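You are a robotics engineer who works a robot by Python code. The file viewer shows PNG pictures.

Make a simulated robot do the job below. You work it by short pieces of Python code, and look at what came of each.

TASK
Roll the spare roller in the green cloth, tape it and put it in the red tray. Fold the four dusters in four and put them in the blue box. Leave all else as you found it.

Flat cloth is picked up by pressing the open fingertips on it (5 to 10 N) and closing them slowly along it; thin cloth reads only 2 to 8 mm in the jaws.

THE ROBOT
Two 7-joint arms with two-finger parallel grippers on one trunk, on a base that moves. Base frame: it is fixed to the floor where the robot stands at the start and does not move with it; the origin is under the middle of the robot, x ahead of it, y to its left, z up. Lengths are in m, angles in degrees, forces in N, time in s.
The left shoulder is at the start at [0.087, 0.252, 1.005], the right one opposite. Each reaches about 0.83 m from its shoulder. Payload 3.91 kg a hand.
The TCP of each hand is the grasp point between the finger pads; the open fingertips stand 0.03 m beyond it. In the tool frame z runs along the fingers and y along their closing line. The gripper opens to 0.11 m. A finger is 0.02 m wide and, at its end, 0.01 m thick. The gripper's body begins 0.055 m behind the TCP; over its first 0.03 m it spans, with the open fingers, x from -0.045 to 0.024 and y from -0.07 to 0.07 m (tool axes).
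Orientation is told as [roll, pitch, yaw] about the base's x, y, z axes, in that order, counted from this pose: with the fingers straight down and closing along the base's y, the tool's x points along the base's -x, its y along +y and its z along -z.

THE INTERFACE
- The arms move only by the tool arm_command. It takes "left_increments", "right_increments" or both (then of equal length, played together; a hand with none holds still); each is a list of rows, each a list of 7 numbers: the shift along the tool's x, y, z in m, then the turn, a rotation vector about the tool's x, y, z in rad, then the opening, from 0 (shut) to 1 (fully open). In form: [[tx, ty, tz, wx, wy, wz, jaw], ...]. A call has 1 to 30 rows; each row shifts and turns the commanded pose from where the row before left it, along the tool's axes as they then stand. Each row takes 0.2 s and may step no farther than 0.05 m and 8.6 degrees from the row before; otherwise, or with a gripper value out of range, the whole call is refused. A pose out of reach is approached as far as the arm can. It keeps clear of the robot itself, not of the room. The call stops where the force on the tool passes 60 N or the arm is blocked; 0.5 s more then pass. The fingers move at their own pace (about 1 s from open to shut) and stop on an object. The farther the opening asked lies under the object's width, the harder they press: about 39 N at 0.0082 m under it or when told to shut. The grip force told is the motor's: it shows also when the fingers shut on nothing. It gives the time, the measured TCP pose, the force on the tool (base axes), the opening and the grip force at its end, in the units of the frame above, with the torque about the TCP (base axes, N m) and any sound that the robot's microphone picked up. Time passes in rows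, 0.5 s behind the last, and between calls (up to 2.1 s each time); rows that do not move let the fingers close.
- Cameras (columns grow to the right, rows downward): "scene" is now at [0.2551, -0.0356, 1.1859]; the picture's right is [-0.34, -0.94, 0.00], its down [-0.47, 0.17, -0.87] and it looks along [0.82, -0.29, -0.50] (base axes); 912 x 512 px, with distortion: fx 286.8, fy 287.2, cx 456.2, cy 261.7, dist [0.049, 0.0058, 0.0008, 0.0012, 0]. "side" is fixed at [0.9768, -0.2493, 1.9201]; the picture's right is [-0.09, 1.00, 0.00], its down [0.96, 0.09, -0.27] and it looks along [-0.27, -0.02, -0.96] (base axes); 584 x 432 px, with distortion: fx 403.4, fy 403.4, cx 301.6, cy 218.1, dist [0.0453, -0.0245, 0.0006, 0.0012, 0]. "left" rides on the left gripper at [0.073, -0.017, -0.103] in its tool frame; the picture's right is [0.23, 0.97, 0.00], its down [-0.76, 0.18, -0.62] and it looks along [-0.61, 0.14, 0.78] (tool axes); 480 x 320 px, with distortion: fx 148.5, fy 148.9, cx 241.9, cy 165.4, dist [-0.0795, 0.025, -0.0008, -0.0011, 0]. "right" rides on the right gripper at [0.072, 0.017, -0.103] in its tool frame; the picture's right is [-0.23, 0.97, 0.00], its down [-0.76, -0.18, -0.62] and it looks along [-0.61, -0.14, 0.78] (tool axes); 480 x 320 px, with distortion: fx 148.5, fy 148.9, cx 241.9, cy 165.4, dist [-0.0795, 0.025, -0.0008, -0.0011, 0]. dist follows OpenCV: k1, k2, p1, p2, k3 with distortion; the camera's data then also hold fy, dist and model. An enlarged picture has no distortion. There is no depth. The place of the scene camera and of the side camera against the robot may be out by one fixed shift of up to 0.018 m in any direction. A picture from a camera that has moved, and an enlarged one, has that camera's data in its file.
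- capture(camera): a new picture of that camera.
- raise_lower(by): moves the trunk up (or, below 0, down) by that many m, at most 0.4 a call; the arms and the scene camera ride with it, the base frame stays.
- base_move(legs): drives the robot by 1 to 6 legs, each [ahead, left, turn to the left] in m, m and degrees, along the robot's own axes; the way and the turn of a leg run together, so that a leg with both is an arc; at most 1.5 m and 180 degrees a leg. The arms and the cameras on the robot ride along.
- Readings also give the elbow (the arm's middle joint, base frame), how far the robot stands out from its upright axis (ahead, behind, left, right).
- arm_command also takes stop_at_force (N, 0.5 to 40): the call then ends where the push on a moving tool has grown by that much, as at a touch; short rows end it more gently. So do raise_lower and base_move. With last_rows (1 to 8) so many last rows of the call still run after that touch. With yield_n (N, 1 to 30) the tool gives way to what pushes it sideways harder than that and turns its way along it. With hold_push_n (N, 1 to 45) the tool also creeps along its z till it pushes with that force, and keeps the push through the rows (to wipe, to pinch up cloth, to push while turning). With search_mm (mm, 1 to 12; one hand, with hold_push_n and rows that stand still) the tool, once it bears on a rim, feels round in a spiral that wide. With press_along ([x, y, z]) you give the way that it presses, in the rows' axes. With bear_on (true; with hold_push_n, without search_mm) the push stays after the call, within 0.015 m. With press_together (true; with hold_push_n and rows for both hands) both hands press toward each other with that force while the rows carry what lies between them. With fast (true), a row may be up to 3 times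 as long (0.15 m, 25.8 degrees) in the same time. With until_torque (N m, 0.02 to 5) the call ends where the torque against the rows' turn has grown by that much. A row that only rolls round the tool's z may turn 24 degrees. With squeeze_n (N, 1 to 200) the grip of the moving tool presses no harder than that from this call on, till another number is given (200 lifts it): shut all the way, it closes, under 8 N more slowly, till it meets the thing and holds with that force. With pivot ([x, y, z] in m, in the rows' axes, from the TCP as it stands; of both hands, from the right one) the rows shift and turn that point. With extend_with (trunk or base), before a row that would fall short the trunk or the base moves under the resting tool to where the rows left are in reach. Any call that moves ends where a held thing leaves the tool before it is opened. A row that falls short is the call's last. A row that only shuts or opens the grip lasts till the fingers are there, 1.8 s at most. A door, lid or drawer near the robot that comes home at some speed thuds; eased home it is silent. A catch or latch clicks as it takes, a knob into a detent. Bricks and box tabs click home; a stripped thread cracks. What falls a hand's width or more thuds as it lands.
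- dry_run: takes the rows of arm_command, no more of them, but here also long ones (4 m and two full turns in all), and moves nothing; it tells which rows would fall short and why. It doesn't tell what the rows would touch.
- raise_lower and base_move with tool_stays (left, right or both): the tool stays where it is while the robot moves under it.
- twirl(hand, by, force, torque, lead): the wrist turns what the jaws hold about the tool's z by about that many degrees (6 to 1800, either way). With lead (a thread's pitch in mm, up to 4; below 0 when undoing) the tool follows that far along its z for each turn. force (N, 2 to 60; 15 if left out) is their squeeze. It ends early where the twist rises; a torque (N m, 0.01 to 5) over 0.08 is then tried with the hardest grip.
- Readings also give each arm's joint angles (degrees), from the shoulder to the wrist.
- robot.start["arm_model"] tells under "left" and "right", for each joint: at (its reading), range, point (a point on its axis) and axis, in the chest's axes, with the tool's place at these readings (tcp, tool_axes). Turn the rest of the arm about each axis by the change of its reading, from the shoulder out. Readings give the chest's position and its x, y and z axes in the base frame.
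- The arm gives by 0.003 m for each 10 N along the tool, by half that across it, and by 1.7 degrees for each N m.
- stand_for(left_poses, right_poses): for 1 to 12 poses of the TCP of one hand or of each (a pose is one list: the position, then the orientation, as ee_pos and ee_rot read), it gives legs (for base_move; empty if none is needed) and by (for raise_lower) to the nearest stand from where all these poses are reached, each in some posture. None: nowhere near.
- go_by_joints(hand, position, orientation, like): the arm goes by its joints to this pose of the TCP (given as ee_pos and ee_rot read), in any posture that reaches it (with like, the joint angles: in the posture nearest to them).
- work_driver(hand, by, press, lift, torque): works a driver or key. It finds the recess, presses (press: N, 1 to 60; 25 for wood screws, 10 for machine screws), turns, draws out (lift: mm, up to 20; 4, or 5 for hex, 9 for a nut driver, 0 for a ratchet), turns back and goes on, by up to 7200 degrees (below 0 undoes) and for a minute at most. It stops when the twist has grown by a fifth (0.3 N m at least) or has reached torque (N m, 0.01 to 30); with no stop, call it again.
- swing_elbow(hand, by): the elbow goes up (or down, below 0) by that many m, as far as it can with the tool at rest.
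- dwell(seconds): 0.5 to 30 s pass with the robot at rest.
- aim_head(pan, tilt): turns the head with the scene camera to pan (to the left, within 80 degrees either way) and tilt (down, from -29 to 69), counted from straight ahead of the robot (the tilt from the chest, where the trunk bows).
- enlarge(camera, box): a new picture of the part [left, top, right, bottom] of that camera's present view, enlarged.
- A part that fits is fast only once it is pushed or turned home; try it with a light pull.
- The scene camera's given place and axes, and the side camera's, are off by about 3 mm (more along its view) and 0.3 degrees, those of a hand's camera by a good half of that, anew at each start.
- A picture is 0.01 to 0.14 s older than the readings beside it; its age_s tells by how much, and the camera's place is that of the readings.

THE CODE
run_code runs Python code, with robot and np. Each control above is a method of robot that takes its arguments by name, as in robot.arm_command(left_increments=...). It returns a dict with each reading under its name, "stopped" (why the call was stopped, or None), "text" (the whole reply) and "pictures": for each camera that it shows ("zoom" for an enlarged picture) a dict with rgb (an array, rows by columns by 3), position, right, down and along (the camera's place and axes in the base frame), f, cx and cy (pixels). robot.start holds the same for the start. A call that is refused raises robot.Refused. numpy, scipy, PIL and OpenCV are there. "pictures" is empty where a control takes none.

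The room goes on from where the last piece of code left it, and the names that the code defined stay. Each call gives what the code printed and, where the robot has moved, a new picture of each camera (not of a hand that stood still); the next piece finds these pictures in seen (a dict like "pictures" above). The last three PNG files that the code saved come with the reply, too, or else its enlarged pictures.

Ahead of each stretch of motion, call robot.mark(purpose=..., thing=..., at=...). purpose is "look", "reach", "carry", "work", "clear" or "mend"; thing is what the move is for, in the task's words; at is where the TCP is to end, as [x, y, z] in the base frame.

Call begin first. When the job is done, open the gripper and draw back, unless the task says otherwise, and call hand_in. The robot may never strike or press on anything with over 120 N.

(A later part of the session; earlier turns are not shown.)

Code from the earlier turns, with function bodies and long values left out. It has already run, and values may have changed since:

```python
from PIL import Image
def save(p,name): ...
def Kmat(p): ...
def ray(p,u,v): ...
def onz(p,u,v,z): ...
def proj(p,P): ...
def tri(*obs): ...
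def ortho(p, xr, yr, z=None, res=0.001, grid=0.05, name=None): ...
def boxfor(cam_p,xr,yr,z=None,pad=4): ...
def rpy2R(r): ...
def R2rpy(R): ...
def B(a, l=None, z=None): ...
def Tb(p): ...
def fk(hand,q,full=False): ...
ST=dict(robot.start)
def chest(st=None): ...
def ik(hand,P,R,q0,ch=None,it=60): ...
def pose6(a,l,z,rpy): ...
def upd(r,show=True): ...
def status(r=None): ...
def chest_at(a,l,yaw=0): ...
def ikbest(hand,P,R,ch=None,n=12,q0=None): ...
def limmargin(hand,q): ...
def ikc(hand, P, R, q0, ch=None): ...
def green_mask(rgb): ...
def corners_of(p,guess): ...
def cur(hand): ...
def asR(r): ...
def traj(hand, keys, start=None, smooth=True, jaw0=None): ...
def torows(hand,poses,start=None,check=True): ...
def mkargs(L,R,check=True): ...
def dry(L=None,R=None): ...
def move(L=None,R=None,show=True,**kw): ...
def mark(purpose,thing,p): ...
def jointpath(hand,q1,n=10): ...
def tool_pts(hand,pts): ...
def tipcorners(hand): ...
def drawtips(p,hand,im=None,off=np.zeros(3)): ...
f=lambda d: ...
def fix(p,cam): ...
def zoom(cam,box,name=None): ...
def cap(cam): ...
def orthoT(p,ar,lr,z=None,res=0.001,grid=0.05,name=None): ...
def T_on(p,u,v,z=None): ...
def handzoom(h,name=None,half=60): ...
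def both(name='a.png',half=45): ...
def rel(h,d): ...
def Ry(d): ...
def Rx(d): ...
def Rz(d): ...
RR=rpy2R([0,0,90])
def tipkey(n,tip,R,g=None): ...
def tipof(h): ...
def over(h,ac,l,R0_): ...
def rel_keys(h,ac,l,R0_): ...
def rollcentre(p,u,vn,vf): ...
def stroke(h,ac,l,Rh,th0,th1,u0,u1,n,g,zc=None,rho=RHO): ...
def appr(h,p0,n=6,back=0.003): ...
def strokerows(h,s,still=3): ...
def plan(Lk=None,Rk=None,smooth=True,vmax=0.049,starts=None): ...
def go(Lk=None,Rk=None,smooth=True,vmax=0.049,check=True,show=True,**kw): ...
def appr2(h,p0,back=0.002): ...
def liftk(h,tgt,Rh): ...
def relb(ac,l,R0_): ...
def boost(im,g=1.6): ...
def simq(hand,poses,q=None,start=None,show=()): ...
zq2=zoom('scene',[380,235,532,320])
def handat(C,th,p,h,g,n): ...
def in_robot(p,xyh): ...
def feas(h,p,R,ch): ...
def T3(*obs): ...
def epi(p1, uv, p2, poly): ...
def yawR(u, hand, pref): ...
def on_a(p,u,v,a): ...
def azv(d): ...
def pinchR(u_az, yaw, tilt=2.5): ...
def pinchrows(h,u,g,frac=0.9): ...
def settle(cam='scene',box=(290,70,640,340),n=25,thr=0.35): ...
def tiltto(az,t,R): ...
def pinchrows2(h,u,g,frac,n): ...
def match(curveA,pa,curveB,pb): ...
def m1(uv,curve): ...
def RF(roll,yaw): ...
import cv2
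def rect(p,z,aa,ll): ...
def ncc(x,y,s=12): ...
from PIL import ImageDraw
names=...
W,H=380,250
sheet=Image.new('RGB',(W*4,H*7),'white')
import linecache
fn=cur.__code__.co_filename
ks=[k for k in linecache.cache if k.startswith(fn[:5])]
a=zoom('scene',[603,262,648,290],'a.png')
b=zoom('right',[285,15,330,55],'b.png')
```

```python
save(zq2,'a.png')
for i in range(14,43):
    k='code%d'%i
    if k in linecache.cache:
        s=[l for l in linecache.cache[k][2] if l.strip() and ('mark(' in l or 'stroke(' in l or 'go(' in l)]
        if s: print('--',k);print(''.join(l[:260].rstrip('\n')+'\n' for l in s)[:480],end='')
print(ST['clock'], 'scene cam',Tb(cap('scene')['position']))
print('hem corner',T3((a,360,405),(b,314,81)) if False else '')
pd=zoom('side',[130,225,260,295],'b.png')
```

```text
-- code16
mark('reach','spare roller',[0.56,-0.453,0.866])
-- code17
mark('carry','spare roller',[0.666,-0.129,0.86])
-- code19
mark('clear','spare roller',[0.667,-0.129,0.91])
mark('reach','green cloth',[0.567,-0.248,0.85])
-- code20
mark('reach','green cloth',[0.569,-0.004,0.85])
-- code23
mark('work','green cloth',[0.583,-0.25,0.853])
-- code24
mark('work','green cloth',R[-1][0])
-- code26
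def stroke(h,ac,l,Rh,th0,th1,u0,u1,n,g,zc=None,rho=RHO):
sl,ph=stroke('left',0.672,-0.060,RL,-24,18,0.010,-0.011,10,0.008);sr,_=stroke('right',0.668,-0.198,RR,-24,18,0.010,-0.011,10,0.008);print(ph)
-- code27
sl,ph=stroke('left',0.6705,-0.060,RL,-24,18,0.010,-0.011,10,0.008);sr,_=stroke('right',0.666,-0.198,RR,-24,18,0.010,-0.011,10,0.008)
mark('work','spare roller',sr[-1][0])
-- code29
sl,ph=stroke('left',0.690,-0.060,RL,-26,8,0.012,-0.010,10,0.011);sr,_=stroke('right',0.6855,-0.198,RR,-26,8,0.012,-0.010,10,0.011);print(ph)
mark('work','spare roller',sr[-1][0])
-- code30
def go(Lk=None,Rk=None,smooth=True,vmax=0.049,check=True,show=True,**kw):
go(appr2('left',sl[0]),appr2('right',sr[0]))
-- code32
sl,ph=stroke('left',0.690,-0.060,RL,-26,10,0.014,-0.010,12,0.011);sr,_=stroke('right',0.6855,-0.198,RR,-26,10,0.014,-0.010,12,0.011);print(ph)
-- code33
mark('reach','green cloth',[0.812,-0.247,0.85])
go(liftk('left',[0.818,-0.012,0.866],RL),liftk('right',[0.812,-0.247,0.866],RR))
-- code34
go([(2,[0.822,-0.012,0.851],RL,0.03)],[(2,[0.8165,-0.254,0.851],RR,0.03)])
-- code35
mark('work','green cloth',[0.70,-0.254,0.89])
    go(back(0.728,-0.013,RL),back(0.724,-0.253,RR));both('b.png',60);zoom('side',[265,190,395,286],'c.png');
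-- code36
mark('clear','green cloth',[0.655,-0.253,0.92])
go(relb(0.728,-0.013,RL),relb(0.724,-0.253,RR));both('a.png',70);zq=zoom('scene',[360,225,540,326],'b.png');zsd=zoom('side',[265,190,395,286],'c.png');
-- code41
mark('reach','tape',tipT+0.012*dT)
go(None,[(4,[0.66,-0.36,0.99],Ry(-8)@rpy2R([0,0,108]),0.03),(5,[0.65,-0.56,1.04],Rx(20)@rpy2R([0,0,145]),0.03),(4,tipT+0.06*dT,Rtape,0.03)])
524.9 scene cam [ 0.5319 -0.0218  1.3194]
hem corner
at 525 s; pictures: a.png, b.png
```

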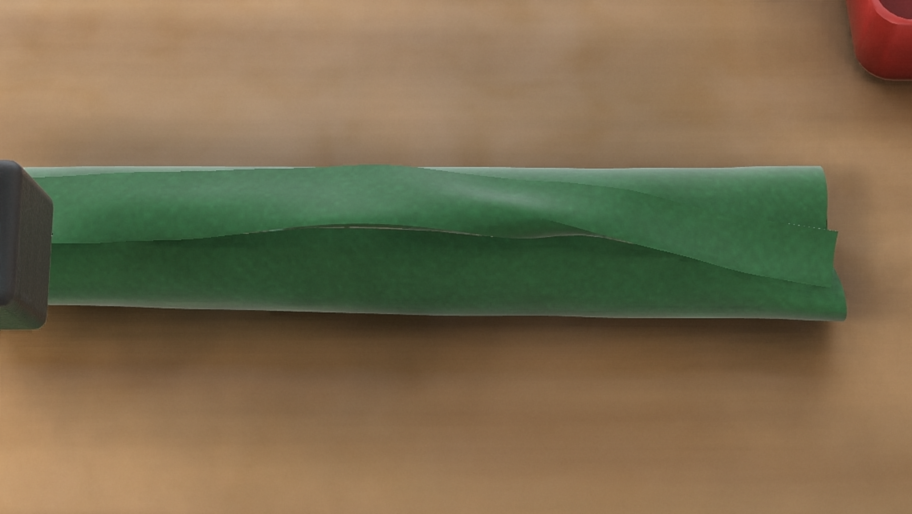

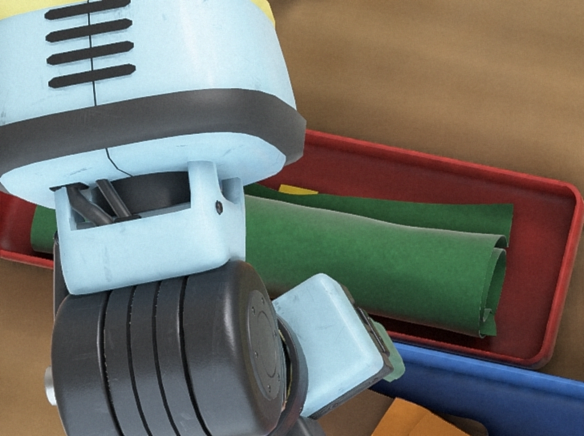

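```python
ps=zoom('scene',[660,258,730,298],'a.png');pt=zoom('scene',[580,225,830,310]);pd=zoom('side',[178,238,218,268],'b.png');pd2=zoom('side',[130,225,260,295])
print('tape L',T3((ps,310,277),(pd2,318,192)))
print('tape R',T3((ps,459,285),(pd2,281,184)))
print('tape/hem R',T3((ps,453,253),(pd2,279,190)))
print('hem corner L',T_on(pd2,514,205,0.823),'skirt root',T_on(pt,142,291,0.824))
print('rim near-left',T3((pt,110,332),(pd2,570,185)))
for uv in[(300,332),(700,333),(858,330),(720,152),(400,149),(65,149),(28,190)]: print(uv,T_on(pt,*uv,0.852))
print('roll edges',T_on(pd2,300,203,0.846),T_on(pd2,380,318,0.846))
```

```text
tape L (array([ 0.8363, -0.4579,  0.8289]), [0.0002, 0.0002])
tape R (array([ 0.8359, -0.4816,  0.8273]), [0.0005, 0.0005])
tape/hem R (array([ 0.8401, -0.481 ,  0.8298]), [0.0005, 0.0005])
hem corner L [ 0.8192 -0.3403  0.823 ] skirt root [ 0.8464 -0.3392  0.824 ]
rim near-left (array([ 0.8063, -0.3033,  0.8504]), [0.0026, 0.0026])
(300, 332) [ 0.807  -0.3867  0.852 ]
(700, 333) [ 0.8079 -0.5691  0.852 ]
(858, 330) [ 0.81   -0.6423  0.852 ]
(720, 152) [ 0.9144 -0.6404  0.852 ]
(400, 149) [ 0.9151 -0.4787  0.852 ]
(65, 149) [ 0.9139 -0.3082  0.852 ]
(28, 190) [ 0.8875 -0.2828  0.852 ]
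roll edges [ 0.847 -0.462  0.846] [ 0.9038 -0.3975  0.846 ]
at 525 s; pictures: a.png, b.png
```

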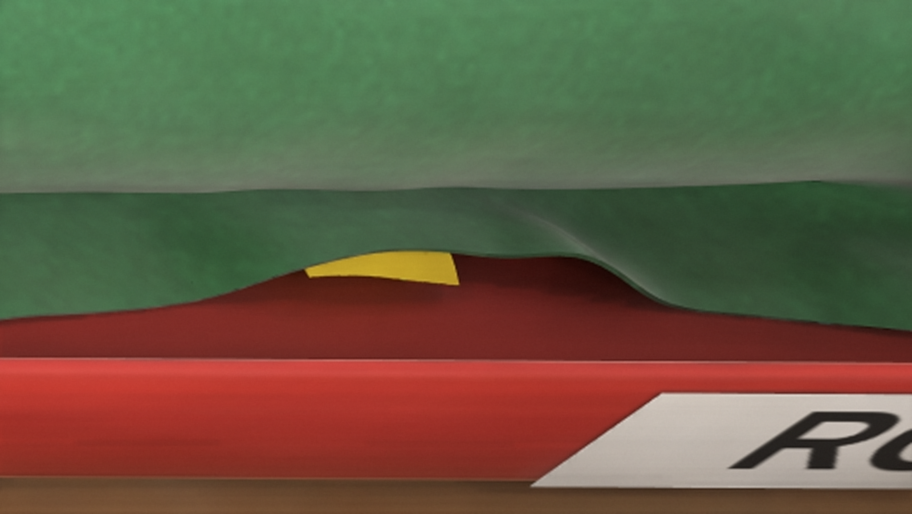

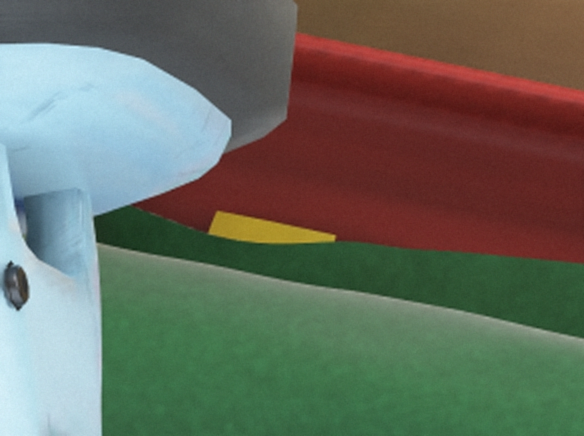

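```python
pr=zoom('right',[140,0,330,110],'a.png');pt=zoom('scene',[640,230,800,310],'b.png')
print(RR)
for h in('right',):print(cur(h))
```

```text
[[-0. -1.  0.]
 [-1.  0.  0.]
 [ 0.  0. -1.]]
(array([ 0.9696, -0.3804,  1.0301]), array([[-0.7059, -0.7083,  0.0062],
       [-0.7083,  0.7059,  0.0012],
       [-0.0052, -0.0035, -1.    ]]))
at 525 s; pictures: a.png, b.png
```

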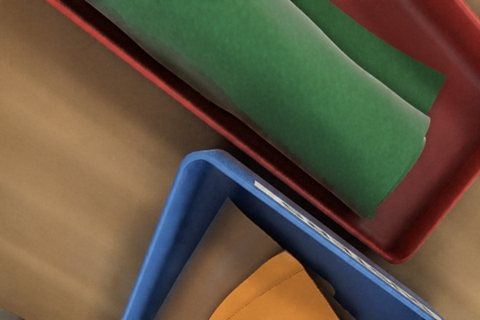

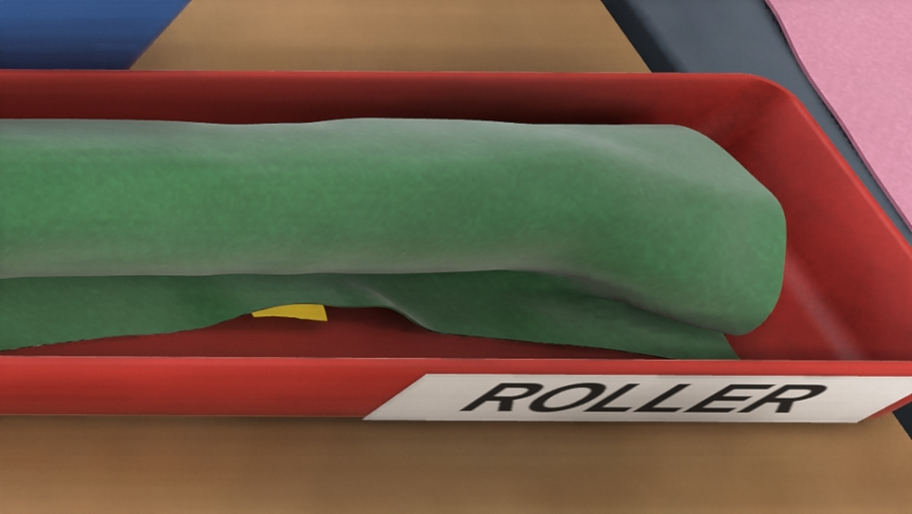

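```python
def tang(p,u,v):
    o,w=ray(p,u,v);o=Tb(o);w=Tb(w);X=o+w*(0.845-o[2])/w[2]
    d=np.array([w[0],w[2]]);d/=np.linalg.norm(d);n=np.array([-d[1],d[0]])
    if n[0]<0:n=-n
    return n,n@np.array([o[0],o[2]]),X
obs=[(pt,280,124,1),(pt,280,274,-1),(pt,420,119,1),(pt,420,272,-1),(pd2,300,203,-1),(pd2,380,318,1),(pr,190,85,1),(pr,130,35,1)]
Am=[];bm=[]
for p,u,v,s in obs:
    n,c_,X=tang(p,u,v);print(np.round(X,4),np.round(n,2),round(c_,4));Am.append([n[0],n[1],s]);bm.append(c_)
sol=np.linalg.lstsq(np.array(Am),np.array(bm),rcond=None)[0];print(sol,np.array(Am)@sol-bm)
print('far rim',T_on(pr,190,124,0.852),T_on(pr,190,112,0.852),T3((pt,400,71),(pr,140,78)))
```

```text
[ 0.8992 -0.4828  0.845 ] [0.79 0.61] 1.2283
[ 0.8417 -0.4577  0.845 ] [0.84 0.55] 1.1668
[ 0.9016 -0.5287  0.845 ] [0.79 0.61] 1.2305
[ 0.8428 -0.5005  0.845 ] [0.84 0.55] 1.168
[ 0.8469 -0.4623  0.845 ] [ 0.99 -0.13] 0.7317
[ 0.9037 -0.3977  0.845 ] [ 1.   -0.08] 0.8366
[ 0.9037 -0.4681  0.845 ] [ 1.   -0.01] 0.8964
[ 0.9031 -0.5047  0.845 ] [ 1.   -0.01] 0.8943
[0.876  0.8374 0.0259] [ 0.0029 -0.0014  0.0011 -0.0023  0.0039 -0.0011 -0.0017 -0.0011]
far rim [ 0.9191 -0.4597  0.852 ] [ 0.9142 -0.462   0.852 ] (array([ 0.9077, -0.4957,  0.8698]), [0.0111, 0.0111])
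at 525 s; pictures: none, as the robot has not moved
```

```python
C=np.array([0.874,-0.502,0.846])
Rk=[(4,(0.90,-0.47,1.02),Ry(-8)@rpy2R([0,0,68]),0.065),handat(C,-22,-0.001,0.06,0.058,5)]
L,R=plan(None,Rk);print(np.round([x[0]+0.03*x[1][:,2] for x in R],3))
mark('reach','rolled roller',handat(C,-22,-0.001,-0.005,0.058,5)[1])
r=go(None,Rk)
pr=zoom('right',[170,20,330,170],'a.png');pr2=zoom('right',[240,90,320,150],'b.png');ps=zoom('scene',[640,215,800,310],'c.png')
```

```text
[[ 0.951 -0.409  0.999]
 [ 0.934 -0.435  0.997]
 [ 0.918 -0.456  0.994]
 [ 0.904 -0.47   0.99 ]
 [ 0.892 -0.48   0.983]
 [ 0.88  -0.489  0.969]
 [ 0.869 -0.496  0.95 ]
 [ 0.859 -0.501  0.927]
 [ 0.851 -0.502  0.901]]
t=527.3 stopped=None
 L T[0.6906 0.2402 1.1196] rpyT[ -0.1  -0.2 -45.1] F[-0.1  0.  -0.1] gap 0.1101 grip 0 q[ 122   61  -68  133  114 -108   31]
 R T[ 0.8387 -0.5012  0.9288] rpyT[-22.    0.   89.9] F[ 0.  -0.1  0.3] gap 0.0592 grip 0 q[ 122   85 -109  109   77  -60  -62]
  >> right joints allow a turn about the tool's z of: [230.0, -110.0] | stops so far: 1, the hardest at 63 N
at 527 s; pictures: scene, right, side, a.png, b.png, c.png
```

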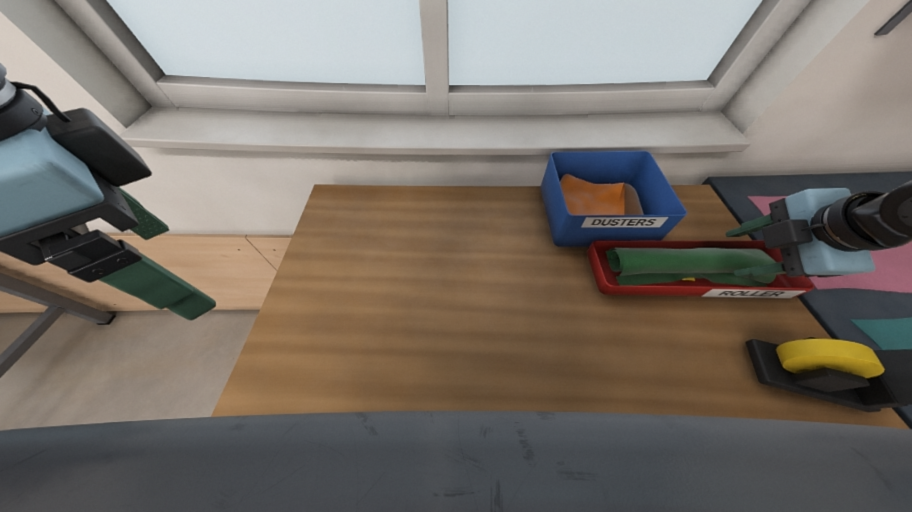

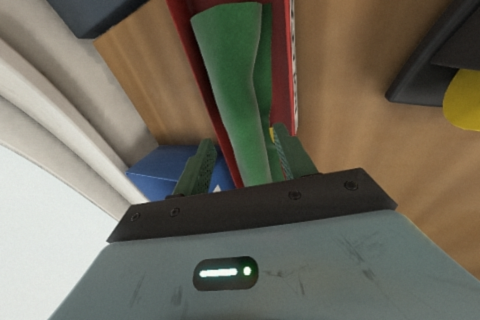

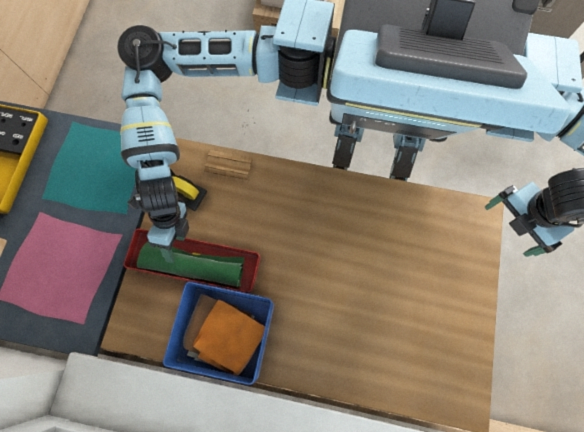

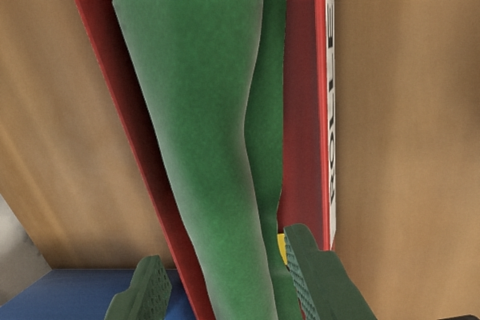

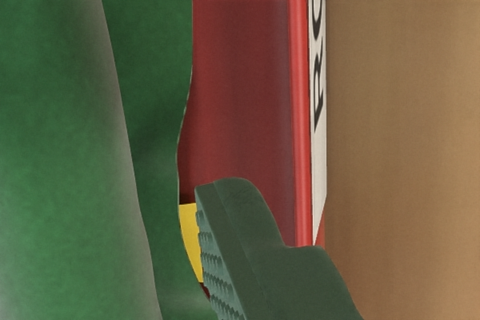

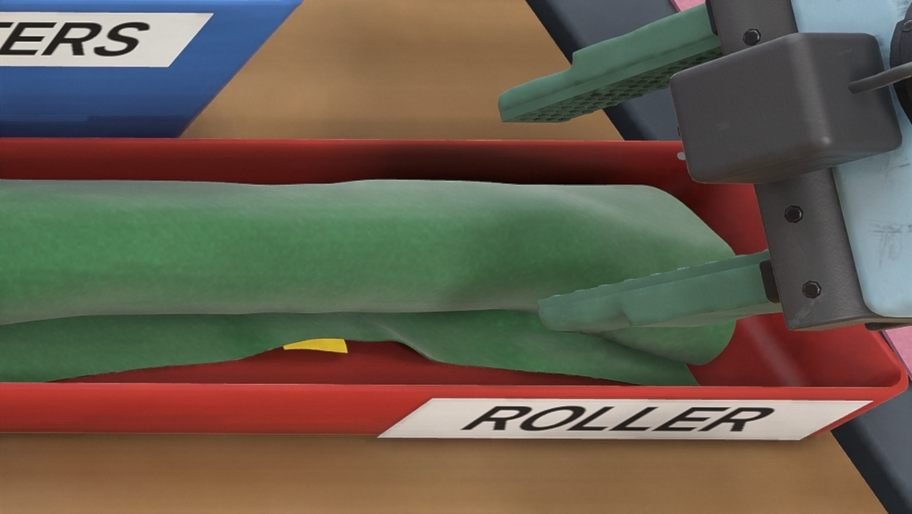

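```python
z=zoom('right',[250,100,310,160]);save(cv2.resize(boost(z['rgb'],1.3),None,fx=2,fy=2,interpolation=cv2.INTER_CUBIC),'a.png')
z2_=zoom('right',[235,40,305,115]);save(cv2.resize(boost(z2_['rgb'],1.3),None,fx=2,fy=2,interpolation=cv2.INTER_CUBIC),'b.png')
pd=zoom('side',[170,238,220,275],'c.png')
```

```text
at 527 s; pictures: a.png, b.png, c.png
```

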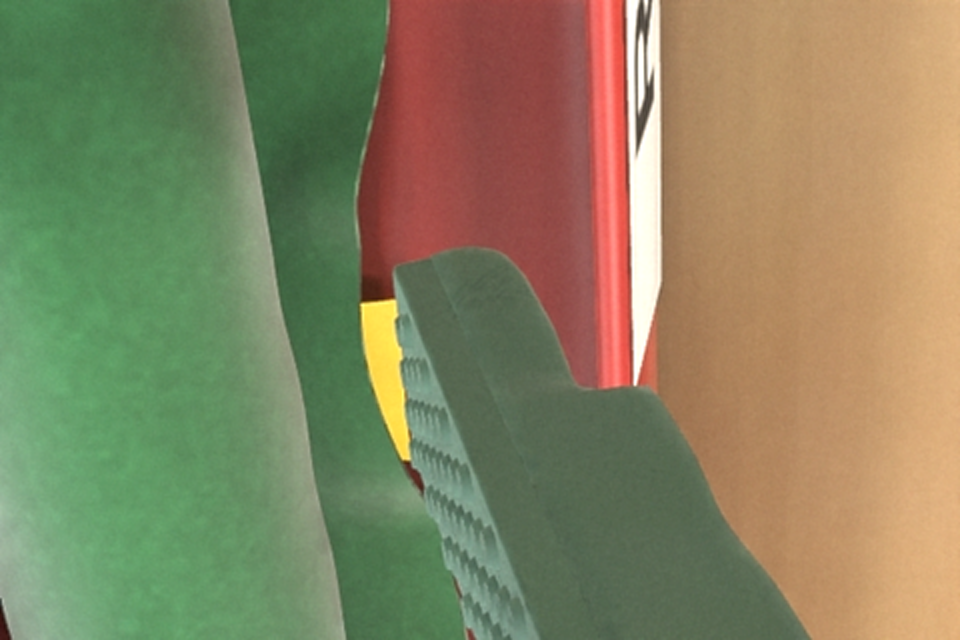

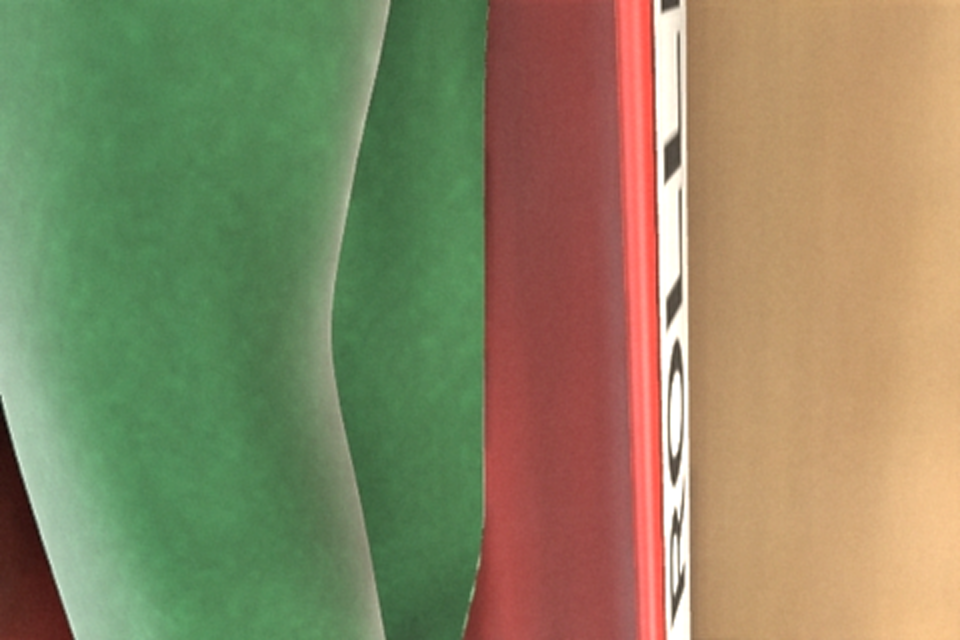

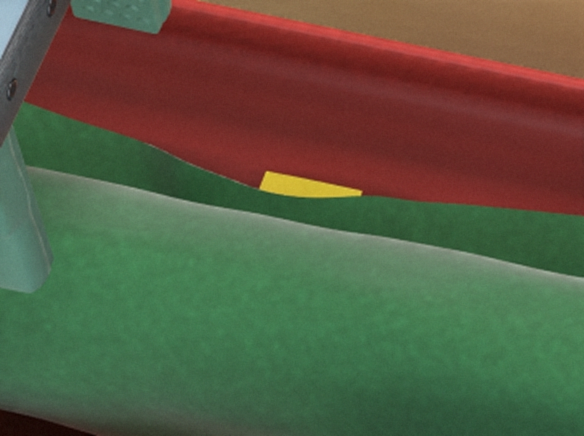

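```python
for nm,p,u,v in [('far',pr,180,205),('far',pr,168,175),('near',pr,255,195),('near',pr,248,170),('far side',pd,60,420),('near side',pd,60,173)]:
    n,c_,X=tang(p,u,v);print(nm,np.round(X,4),np.round(n,2),round(c_,4))
print('far rim in',T_on(pr,160,200,0.852),T_on(pr,165,200,0.852),'out',T_on(pr,153,200,0.852))
print('near rim',T_on(pr,329,150,0.852))
obs=[(pt,420,119,1),(pt,420,272,-1),(pr,180,205,1),(pr,255,195,-1),(pd,60,420,1),(pd,60,173,-1)]
Am=[];bm=[]
for p,u,v,s in obs:
    n,c_,X=tang(p,u,v);Am.append([n[0],n[1],s]);bm.append(c_)
sol=np.linalg.lstsq(np.array(Am),np.array(bm),rcond=None)[0];print(sol,np.array(Am)@sol-bm)
im=Image.fromarray(pr['rgb']).resize((pr['rgb'].shape[1]*2,pr['rgb'].shape[0]*2));dr=ImageDraw.Draw(im)
n_,P_,R_,g_=handat([0.874,-0.502,0.846],-22,-0.001,-0.005,0.056,1);tip=P_+0.03*R_[:,2]
for s in(-1,1):
    pts=[tip+s*y*R_[:,1]+x*R_[:,0] for y,x in[(0.028,-0.01),(0.038,-0.01),(0.038,0.01),(0.028,0.01),(0.028,-0.01)]]
    print(np.round(pts[:2],4));dr.line([tuple(q*2) for q in proj(pr,[B(x) for x in pts])],fill=(255,0,255),width=2)
im.save('a.png')
```

```text
far [ 0.9022 -0.5116  0.845 ] [0.83 0.56] 1.221
far [ 0.9039 -0.5317  0.845 ] [0.82 0.57] 1.2238
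near [ 0.8478 -0.5132  0.845 ] [0.94 0.34] 1.086
near [ 0.8495 -0.5279  0.845 ] [0.94 0.35] 1.0922
far side [ 0.9031 -0.5068  0.845 ] [ 1.   -0.08] 0.8355
near side [ 0.8481 -0.523   0.845 ] [ 0.99 -0.13] 0.7339
far rim in [ 0.9116 -0.5188  0.852 ] [ 0.9077 -0.5184  0.852 ] out [ 0.9172 -0.5193  0.852 ]
near rim [ 0.8043 -0.5337  0.852 ]
[0.8754 0.8398 0.0254] [ 0.0016 -0.001   0.0003 -0.0012 -0.0018  0.0023]
[[ 0.9009 -0.492   0.8515]
 [ 0.9102 -0.492   0.8552]]
[[ 0.849  -0.492   0.8305]
 [ 0.8397 -0.492   0.8268]]
at 527 s; pictures: a.png
```

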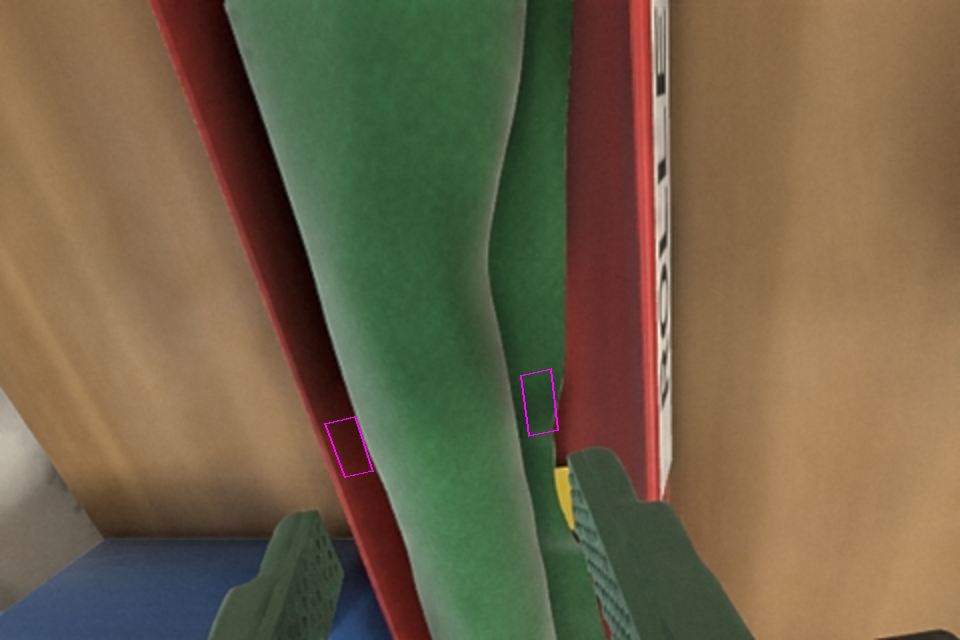

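```python
C=np.array([0.8745,-0.502,0.846])
r=go(None,[handat(C,-22,-0.001,0.012,0.056,3)])
r=go(None,[handat(C,-22,-0.001,-0.005,0.056,4)],smooth=False,stop_at_force=4)
print(tipof('right'))
if r['stopped'] is None or tipof('right')[2]<0.845:
    r=go(None,[(3,None,None,0.03),(1,None,None,0.03)],squeeze_n=35)
pr=zoom('right',[170,20,330,170],'a.png');ps=zoom('scene',[640,215,800,310],'c.png')
```

```text
t=528.2 stopped=None
 L T[0.6907 0.24   1.1199] rpyT[  0.   -0.2 -45.1] F[ 0.  -0.3 -0.1] gap 0.1101 grip 0 q[ 122   61  -68  133  114 -108   31]
 R T[ 0.8581 -0.5027  0.8848] rpyT[-22.   -0.1  89.8] F[-0.3 -0.4  0.2] gap 0.0563 grip 0 q[ 123   80 -118  103   76  -51  -61]
  >> right joints allow a turn about the tool's z of: [230.0, -110.0] | stops so far: 1, the hardest at 63 N
t=529.5 stopped=None
 L T[0.6905 0.24   1.1197] rpyT[  0.   -0.2 -45.1] F[-0.1  0.  -0.1] gap 0.1101 grip 0 q[ 122   61  -68  133  114 -108   31]
 R T[ 0.8644 -0.5026  0.8688] rpyT[-22.   -0.2  89.8] F[ 0.  -0.2  0. ] gap 0.0563 grip 0 q[ 121   78 -118  101   76  -48  -60]
  >> right joints allow a turn about the tool's z of: [230.0, -110.0] | stops so far: 1, the hardest at 63 N
[ 0.8756 -0.5025  0.841 ]
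t=531.0 stopped=None
 L T[0.6905 0.24   1.1196] rpyT[ -0.1  -0.2 -45.1] F[ 0.  -0.1 -0.3] gap 0.1101 grip 0 q[ 122   61  -68  133  114 -108   31]
 R T[ 0.8644 -0.5027  0.8684] rpyT[-22.   -0.1  90.3] F[0.  0.  0.3] gap 0.0419 grip 34 q[ 121   78 -118  100   76  -48  -61]
  >> left_mean force: [0.01, -0.05, -0.15] | right_mean force: [-0.14, -0.13, 0.27] | right joints allow a turn about the tool's z of: [230.0, -110.0] | stops so far: 1, the hardest at 63 N
at 531 s; pictures: scene, right, side, a.png, c.png
```

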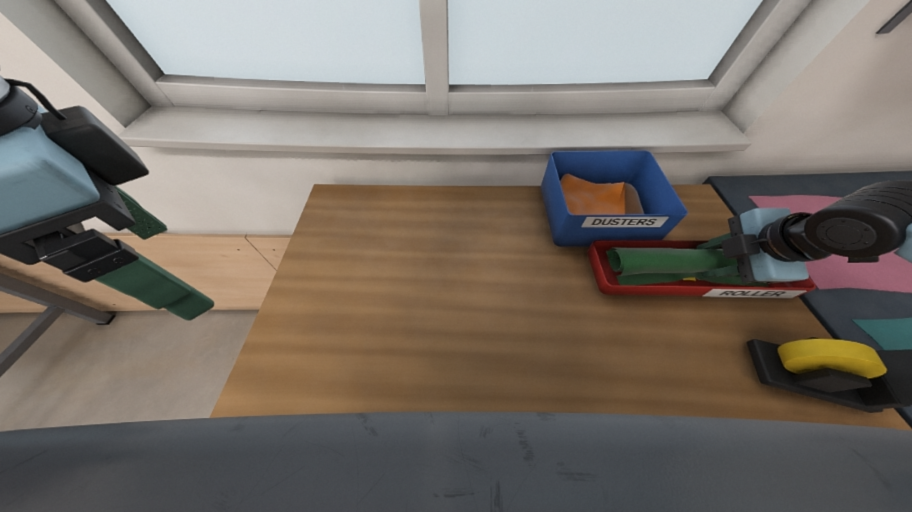

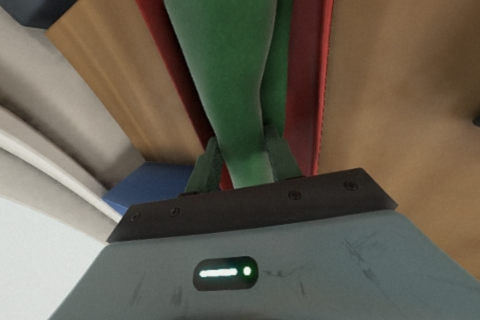

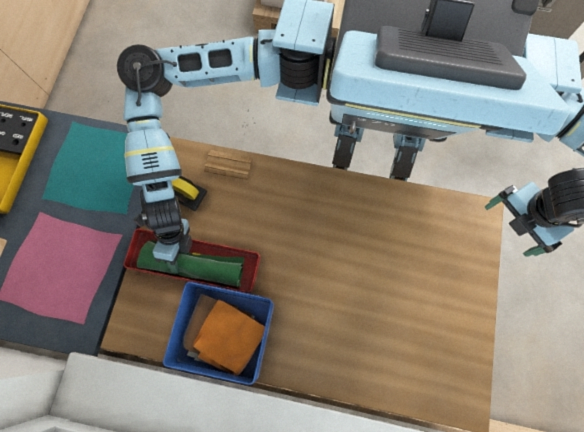

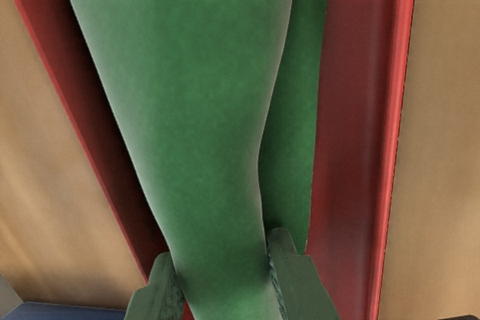

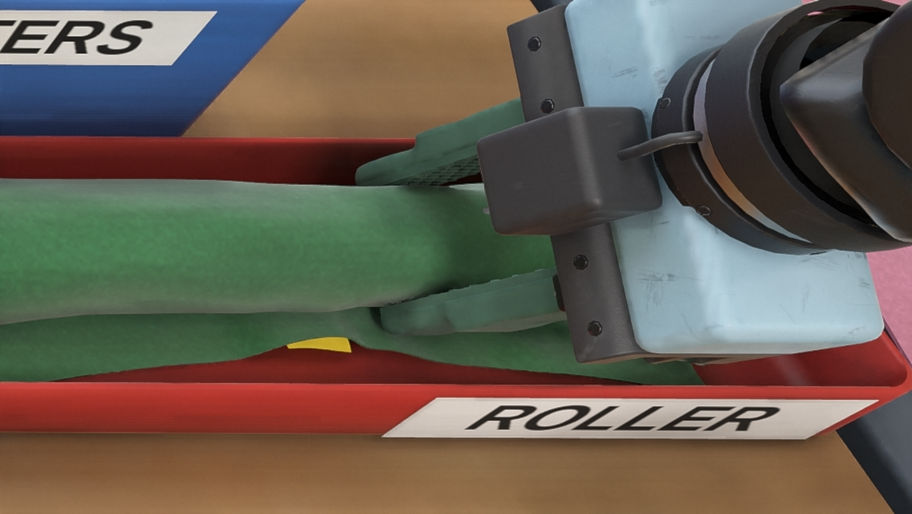

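```python
Rk=[handat([0.870,-0.502,0.87],-22,-0.001,-0.005,0.03,3),handat([0.85,-0.495,0.925],-12,-0.001,-0.005,0.03,4)]
mark('look','rolled roller',Rk[-1][1])
r=go(None,Rk)
print(ST['right_torque'])
ps=zoom('scene',[600,200,860,320],'a.png');pd=zoom('side',[110,200,270,300],'b.png')
```

```text
t=533.0 stopped=None
 L T[0.6908 0.2398 1.1196] rpyT[ -0.1  -0.1 -45.1] F[ 0.   0.  -0.1] gap 0.1101 grip 0 q[ 122   61  -68  133  114 -108   31]
 R T[ 0.8441 -0.4942  0.95  ] rpyT[-11.8   0.3  90. ] F[-0.1 -0.4 -3.3] gap 0.0419 grip 34 q[ 128   79 -111  103   86  -72  -65]
  >> right joints allow a turn about the tool's z of: [230.0, -100.0] | stops so far: 1, the hardest at 63 N
[-0.07, 0.01, 0.0]
at 535 s; pictures: scene, right, side, a.png, b.png
```

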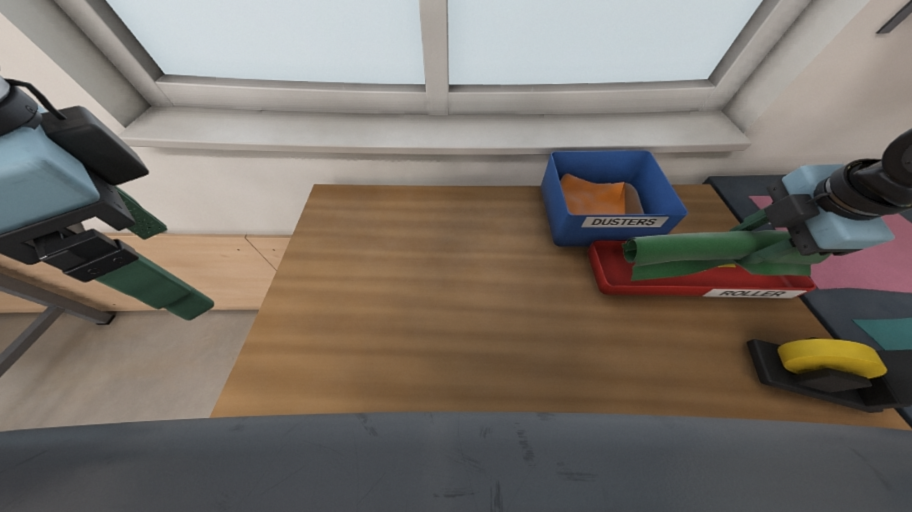

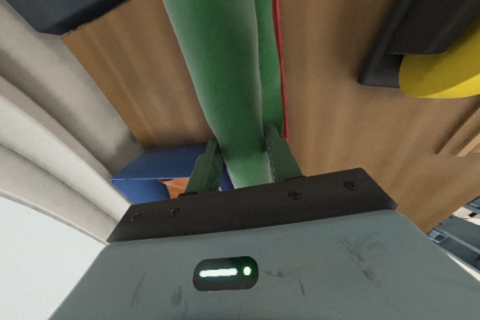

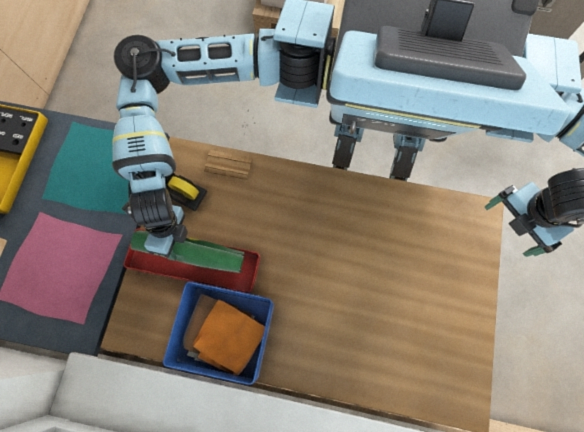

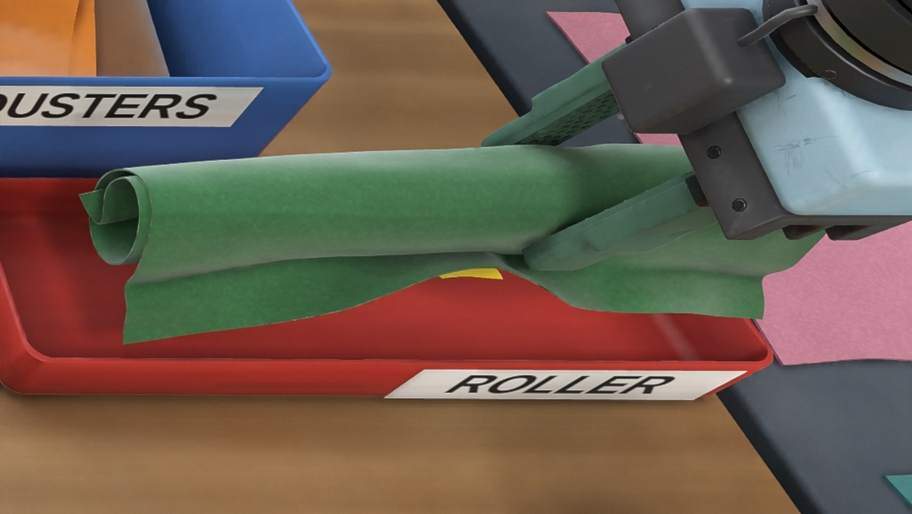

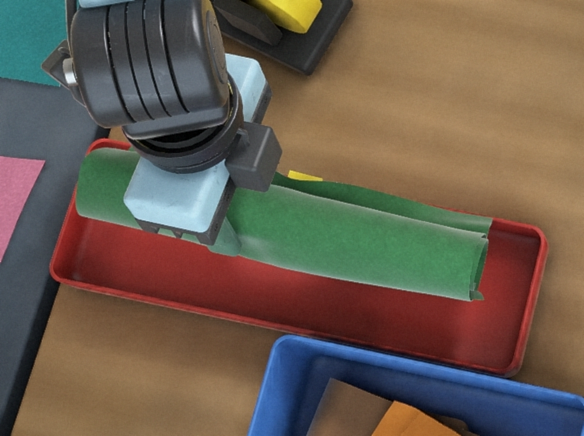

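```python
Rk=[handat([0.82,-0.45,0.985],14,-0.001,-0.005,0.03,4),handat([0.77,-0.38,1.05],48,-0.001,-0.005,0.03,5)]
L,R=plan(None,Rk);t=robot.dry_run(**mkargs(L,R))['text'];print(len(R),t[:300])
if t.startswith('every row'):
    mark('look','rolled roller',Rk[-1][1])
    r=go(None,Rk)
```

```text
9 every row is in reach
t=541.9 stopped=None
 L T[0.6908 0.2401 1.1195] rpyT[ -0.1  -0.2 -45.1] F[-0.1  0.3  0.5] gap 0.1101 grip 0 q[ 122   61  -68  133  114 -108   31]
 R T[ 0.7878 -0.3798  1.0669] rpyT[47.8 -0.2 89.9] F[ 0.1 -1.1 -4.9] gap 0.0419 grip 34 q[ 145   44 -136   82  137 -115  -63]
  >> right joints allow a turn about the tool's z of: [240.0, -110.0] | stops so far: 1, the hardest at 63 N
at 542 s; pictures: scene, right, side
```

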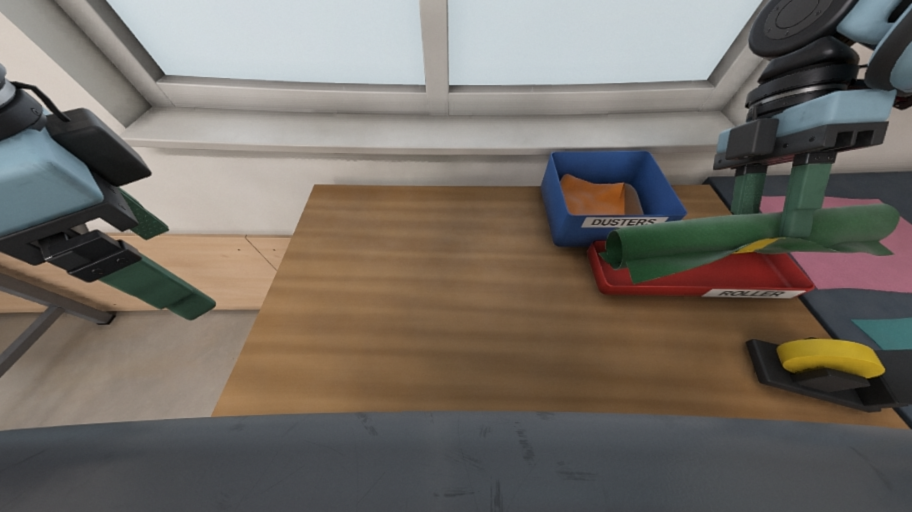

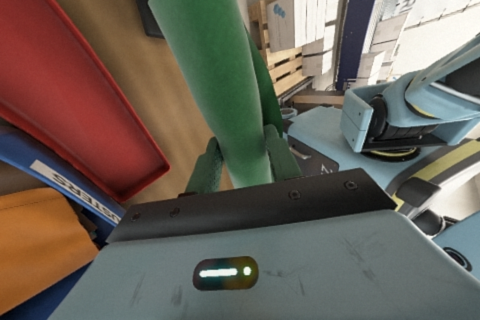

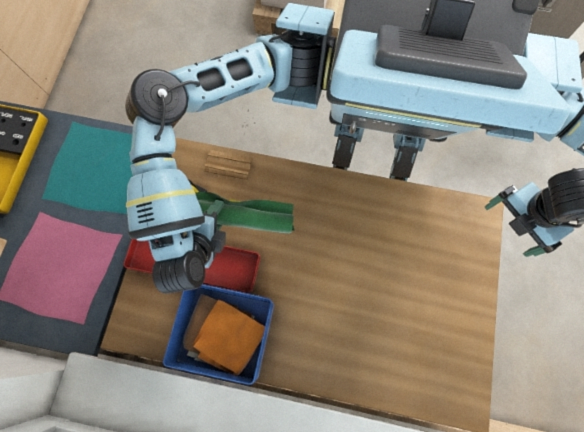

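```python
ps=zoom('scene',[700,215,820,283],'a.png');ps2=zoom('scene',[590,190,912,300],'b.png');pd=zoom('side',[185,175,300,250],'c.png')
```

```text
at 548 s; pictures: a.png, b.png, c.png
```

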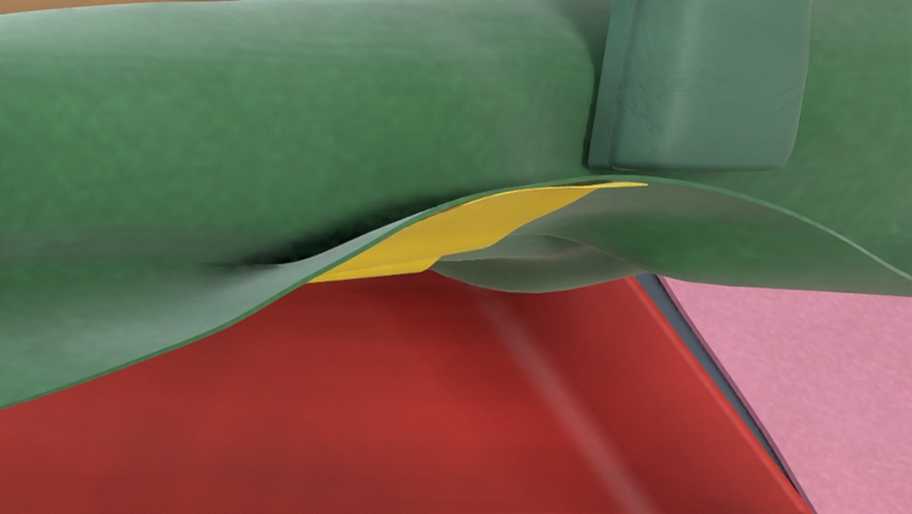

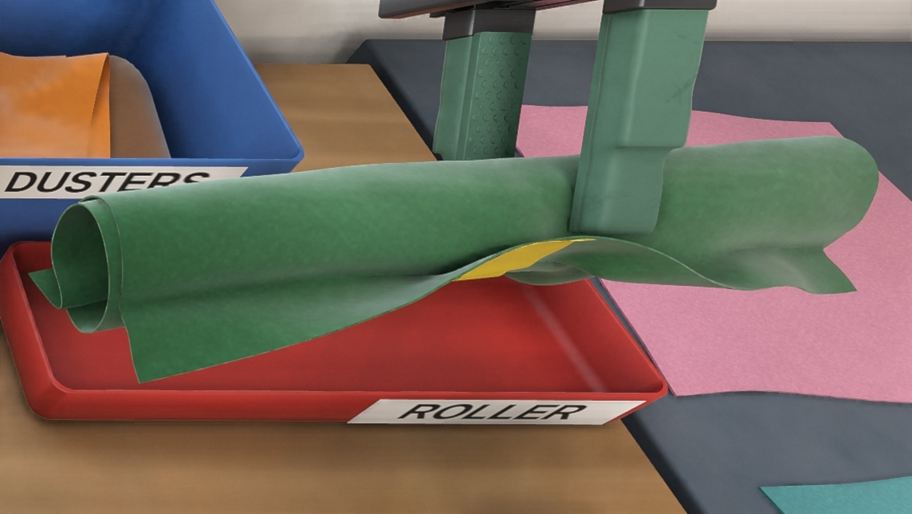

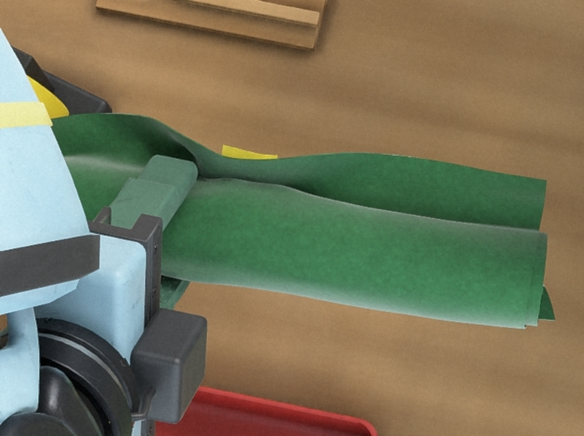

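```python
Rk=[handat([0.82,-0.455,0.98],12,-0.001,-0.005,0.03,5),handat([0.858,-0.502,0.905],-20,-0.001,-0.005,0.03,5),handat([0.873,-0.502,0.866],-26,-0.001,-0.005,0.03,3)]
L,R=plan(None,Rk);t=robot.dry_run(**mkargs(L,R))['text'];print(len(R),t[:300])
print(np.round([x[0]+0.025*x[1][:,2] for x in R],3))
pr=cap('right')
print('left end',T3((ps2,100,200),(pd,546,262)))
```

```text
13 every row is in reach
[[ 0.78  -0.397  1.037]
 [ 0.79  -0.414  1.023]
 [ 0.8   -0.429  1.009]
 [ 0.81  -0.443  0.995]
 [ 0.819 -0.455  0.98 ]
 [ 0.827 -0.467  0.965]
 [ 0.835 -0.48   0.95 ]
 [ 0.843 -0.491  0.934]
 [ 0.85  -0.499  0.919]
 [ 0.857 -0.502  0.905]
 [ 0.862 -0.502  0.891]
 [ 0.867 -0.502  0.878]
 [ 0.872 -0.502  0.866]]
left end (array([ 0.7581, -0.2113,  1.0663]), [0.0016, 0.0016])
at 551 s; pictures: scene, side
```

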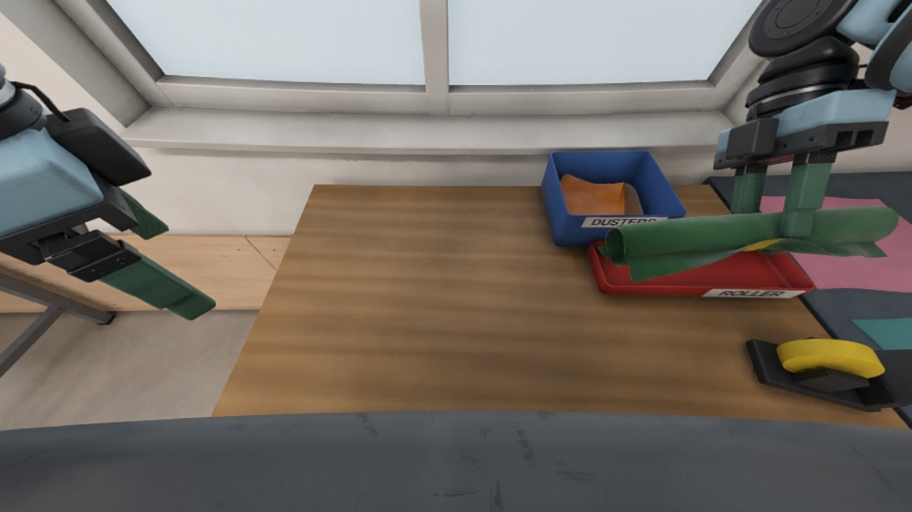

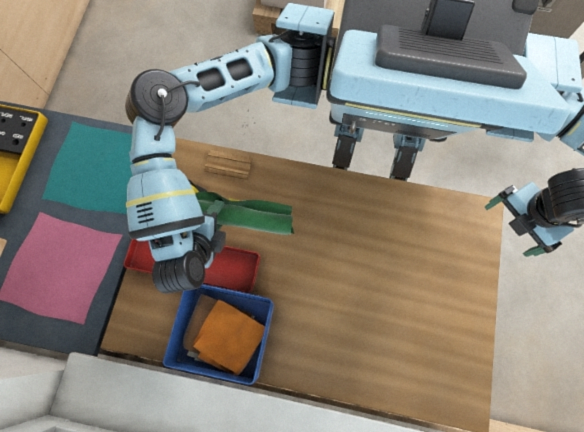

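```python
Rk=[handat([0.82,-0.455,0.98],12,-0.001,-0.005,0.03,5),handat([0.858,-0.502,0.905],-20,-0.001,-0.005,0.03,5),handat([0.870,-0.502,0.876],-25,-0.001,-0.005,0.03,2)]
mark('carry','rolled roller',handat([0.875,-0.502,0.846],-26,-0.001,-0.005,0.03,3)[1])
r=go(None,Rk)
print(ST['right_torque'])
ps=zoom('scene',[585,205,835,315],'a.png');pd=zoom('side',[110,210,270,310],'b.png')
```

```text
t=556.1 stopped=None
 L T[0.6907 0.2399 1.1197] rpyT[  0.   -0.2 -45.1] F[-0.2  0.1 -0.3] gap 0.1101 grip 0 q[ 123   61  -68  133  114 -108   31]
 R T[ 0.8582 -0.5029  0.8985] rpyT[-24.6   0.   90.1] F[-0.1  0.2 -3.2] gap 0.0419 grip 34 q[ 131   81 -125  105   75  -50  -60]
  >> right joints allow a turn about the tool's z of: [230.0, -110.0] | stops so far: 1, the hardest at 63 N
[-0.16, 0.06, -0.02]
at 556 s; pictures: scene, right, side, a.png, b.png
```

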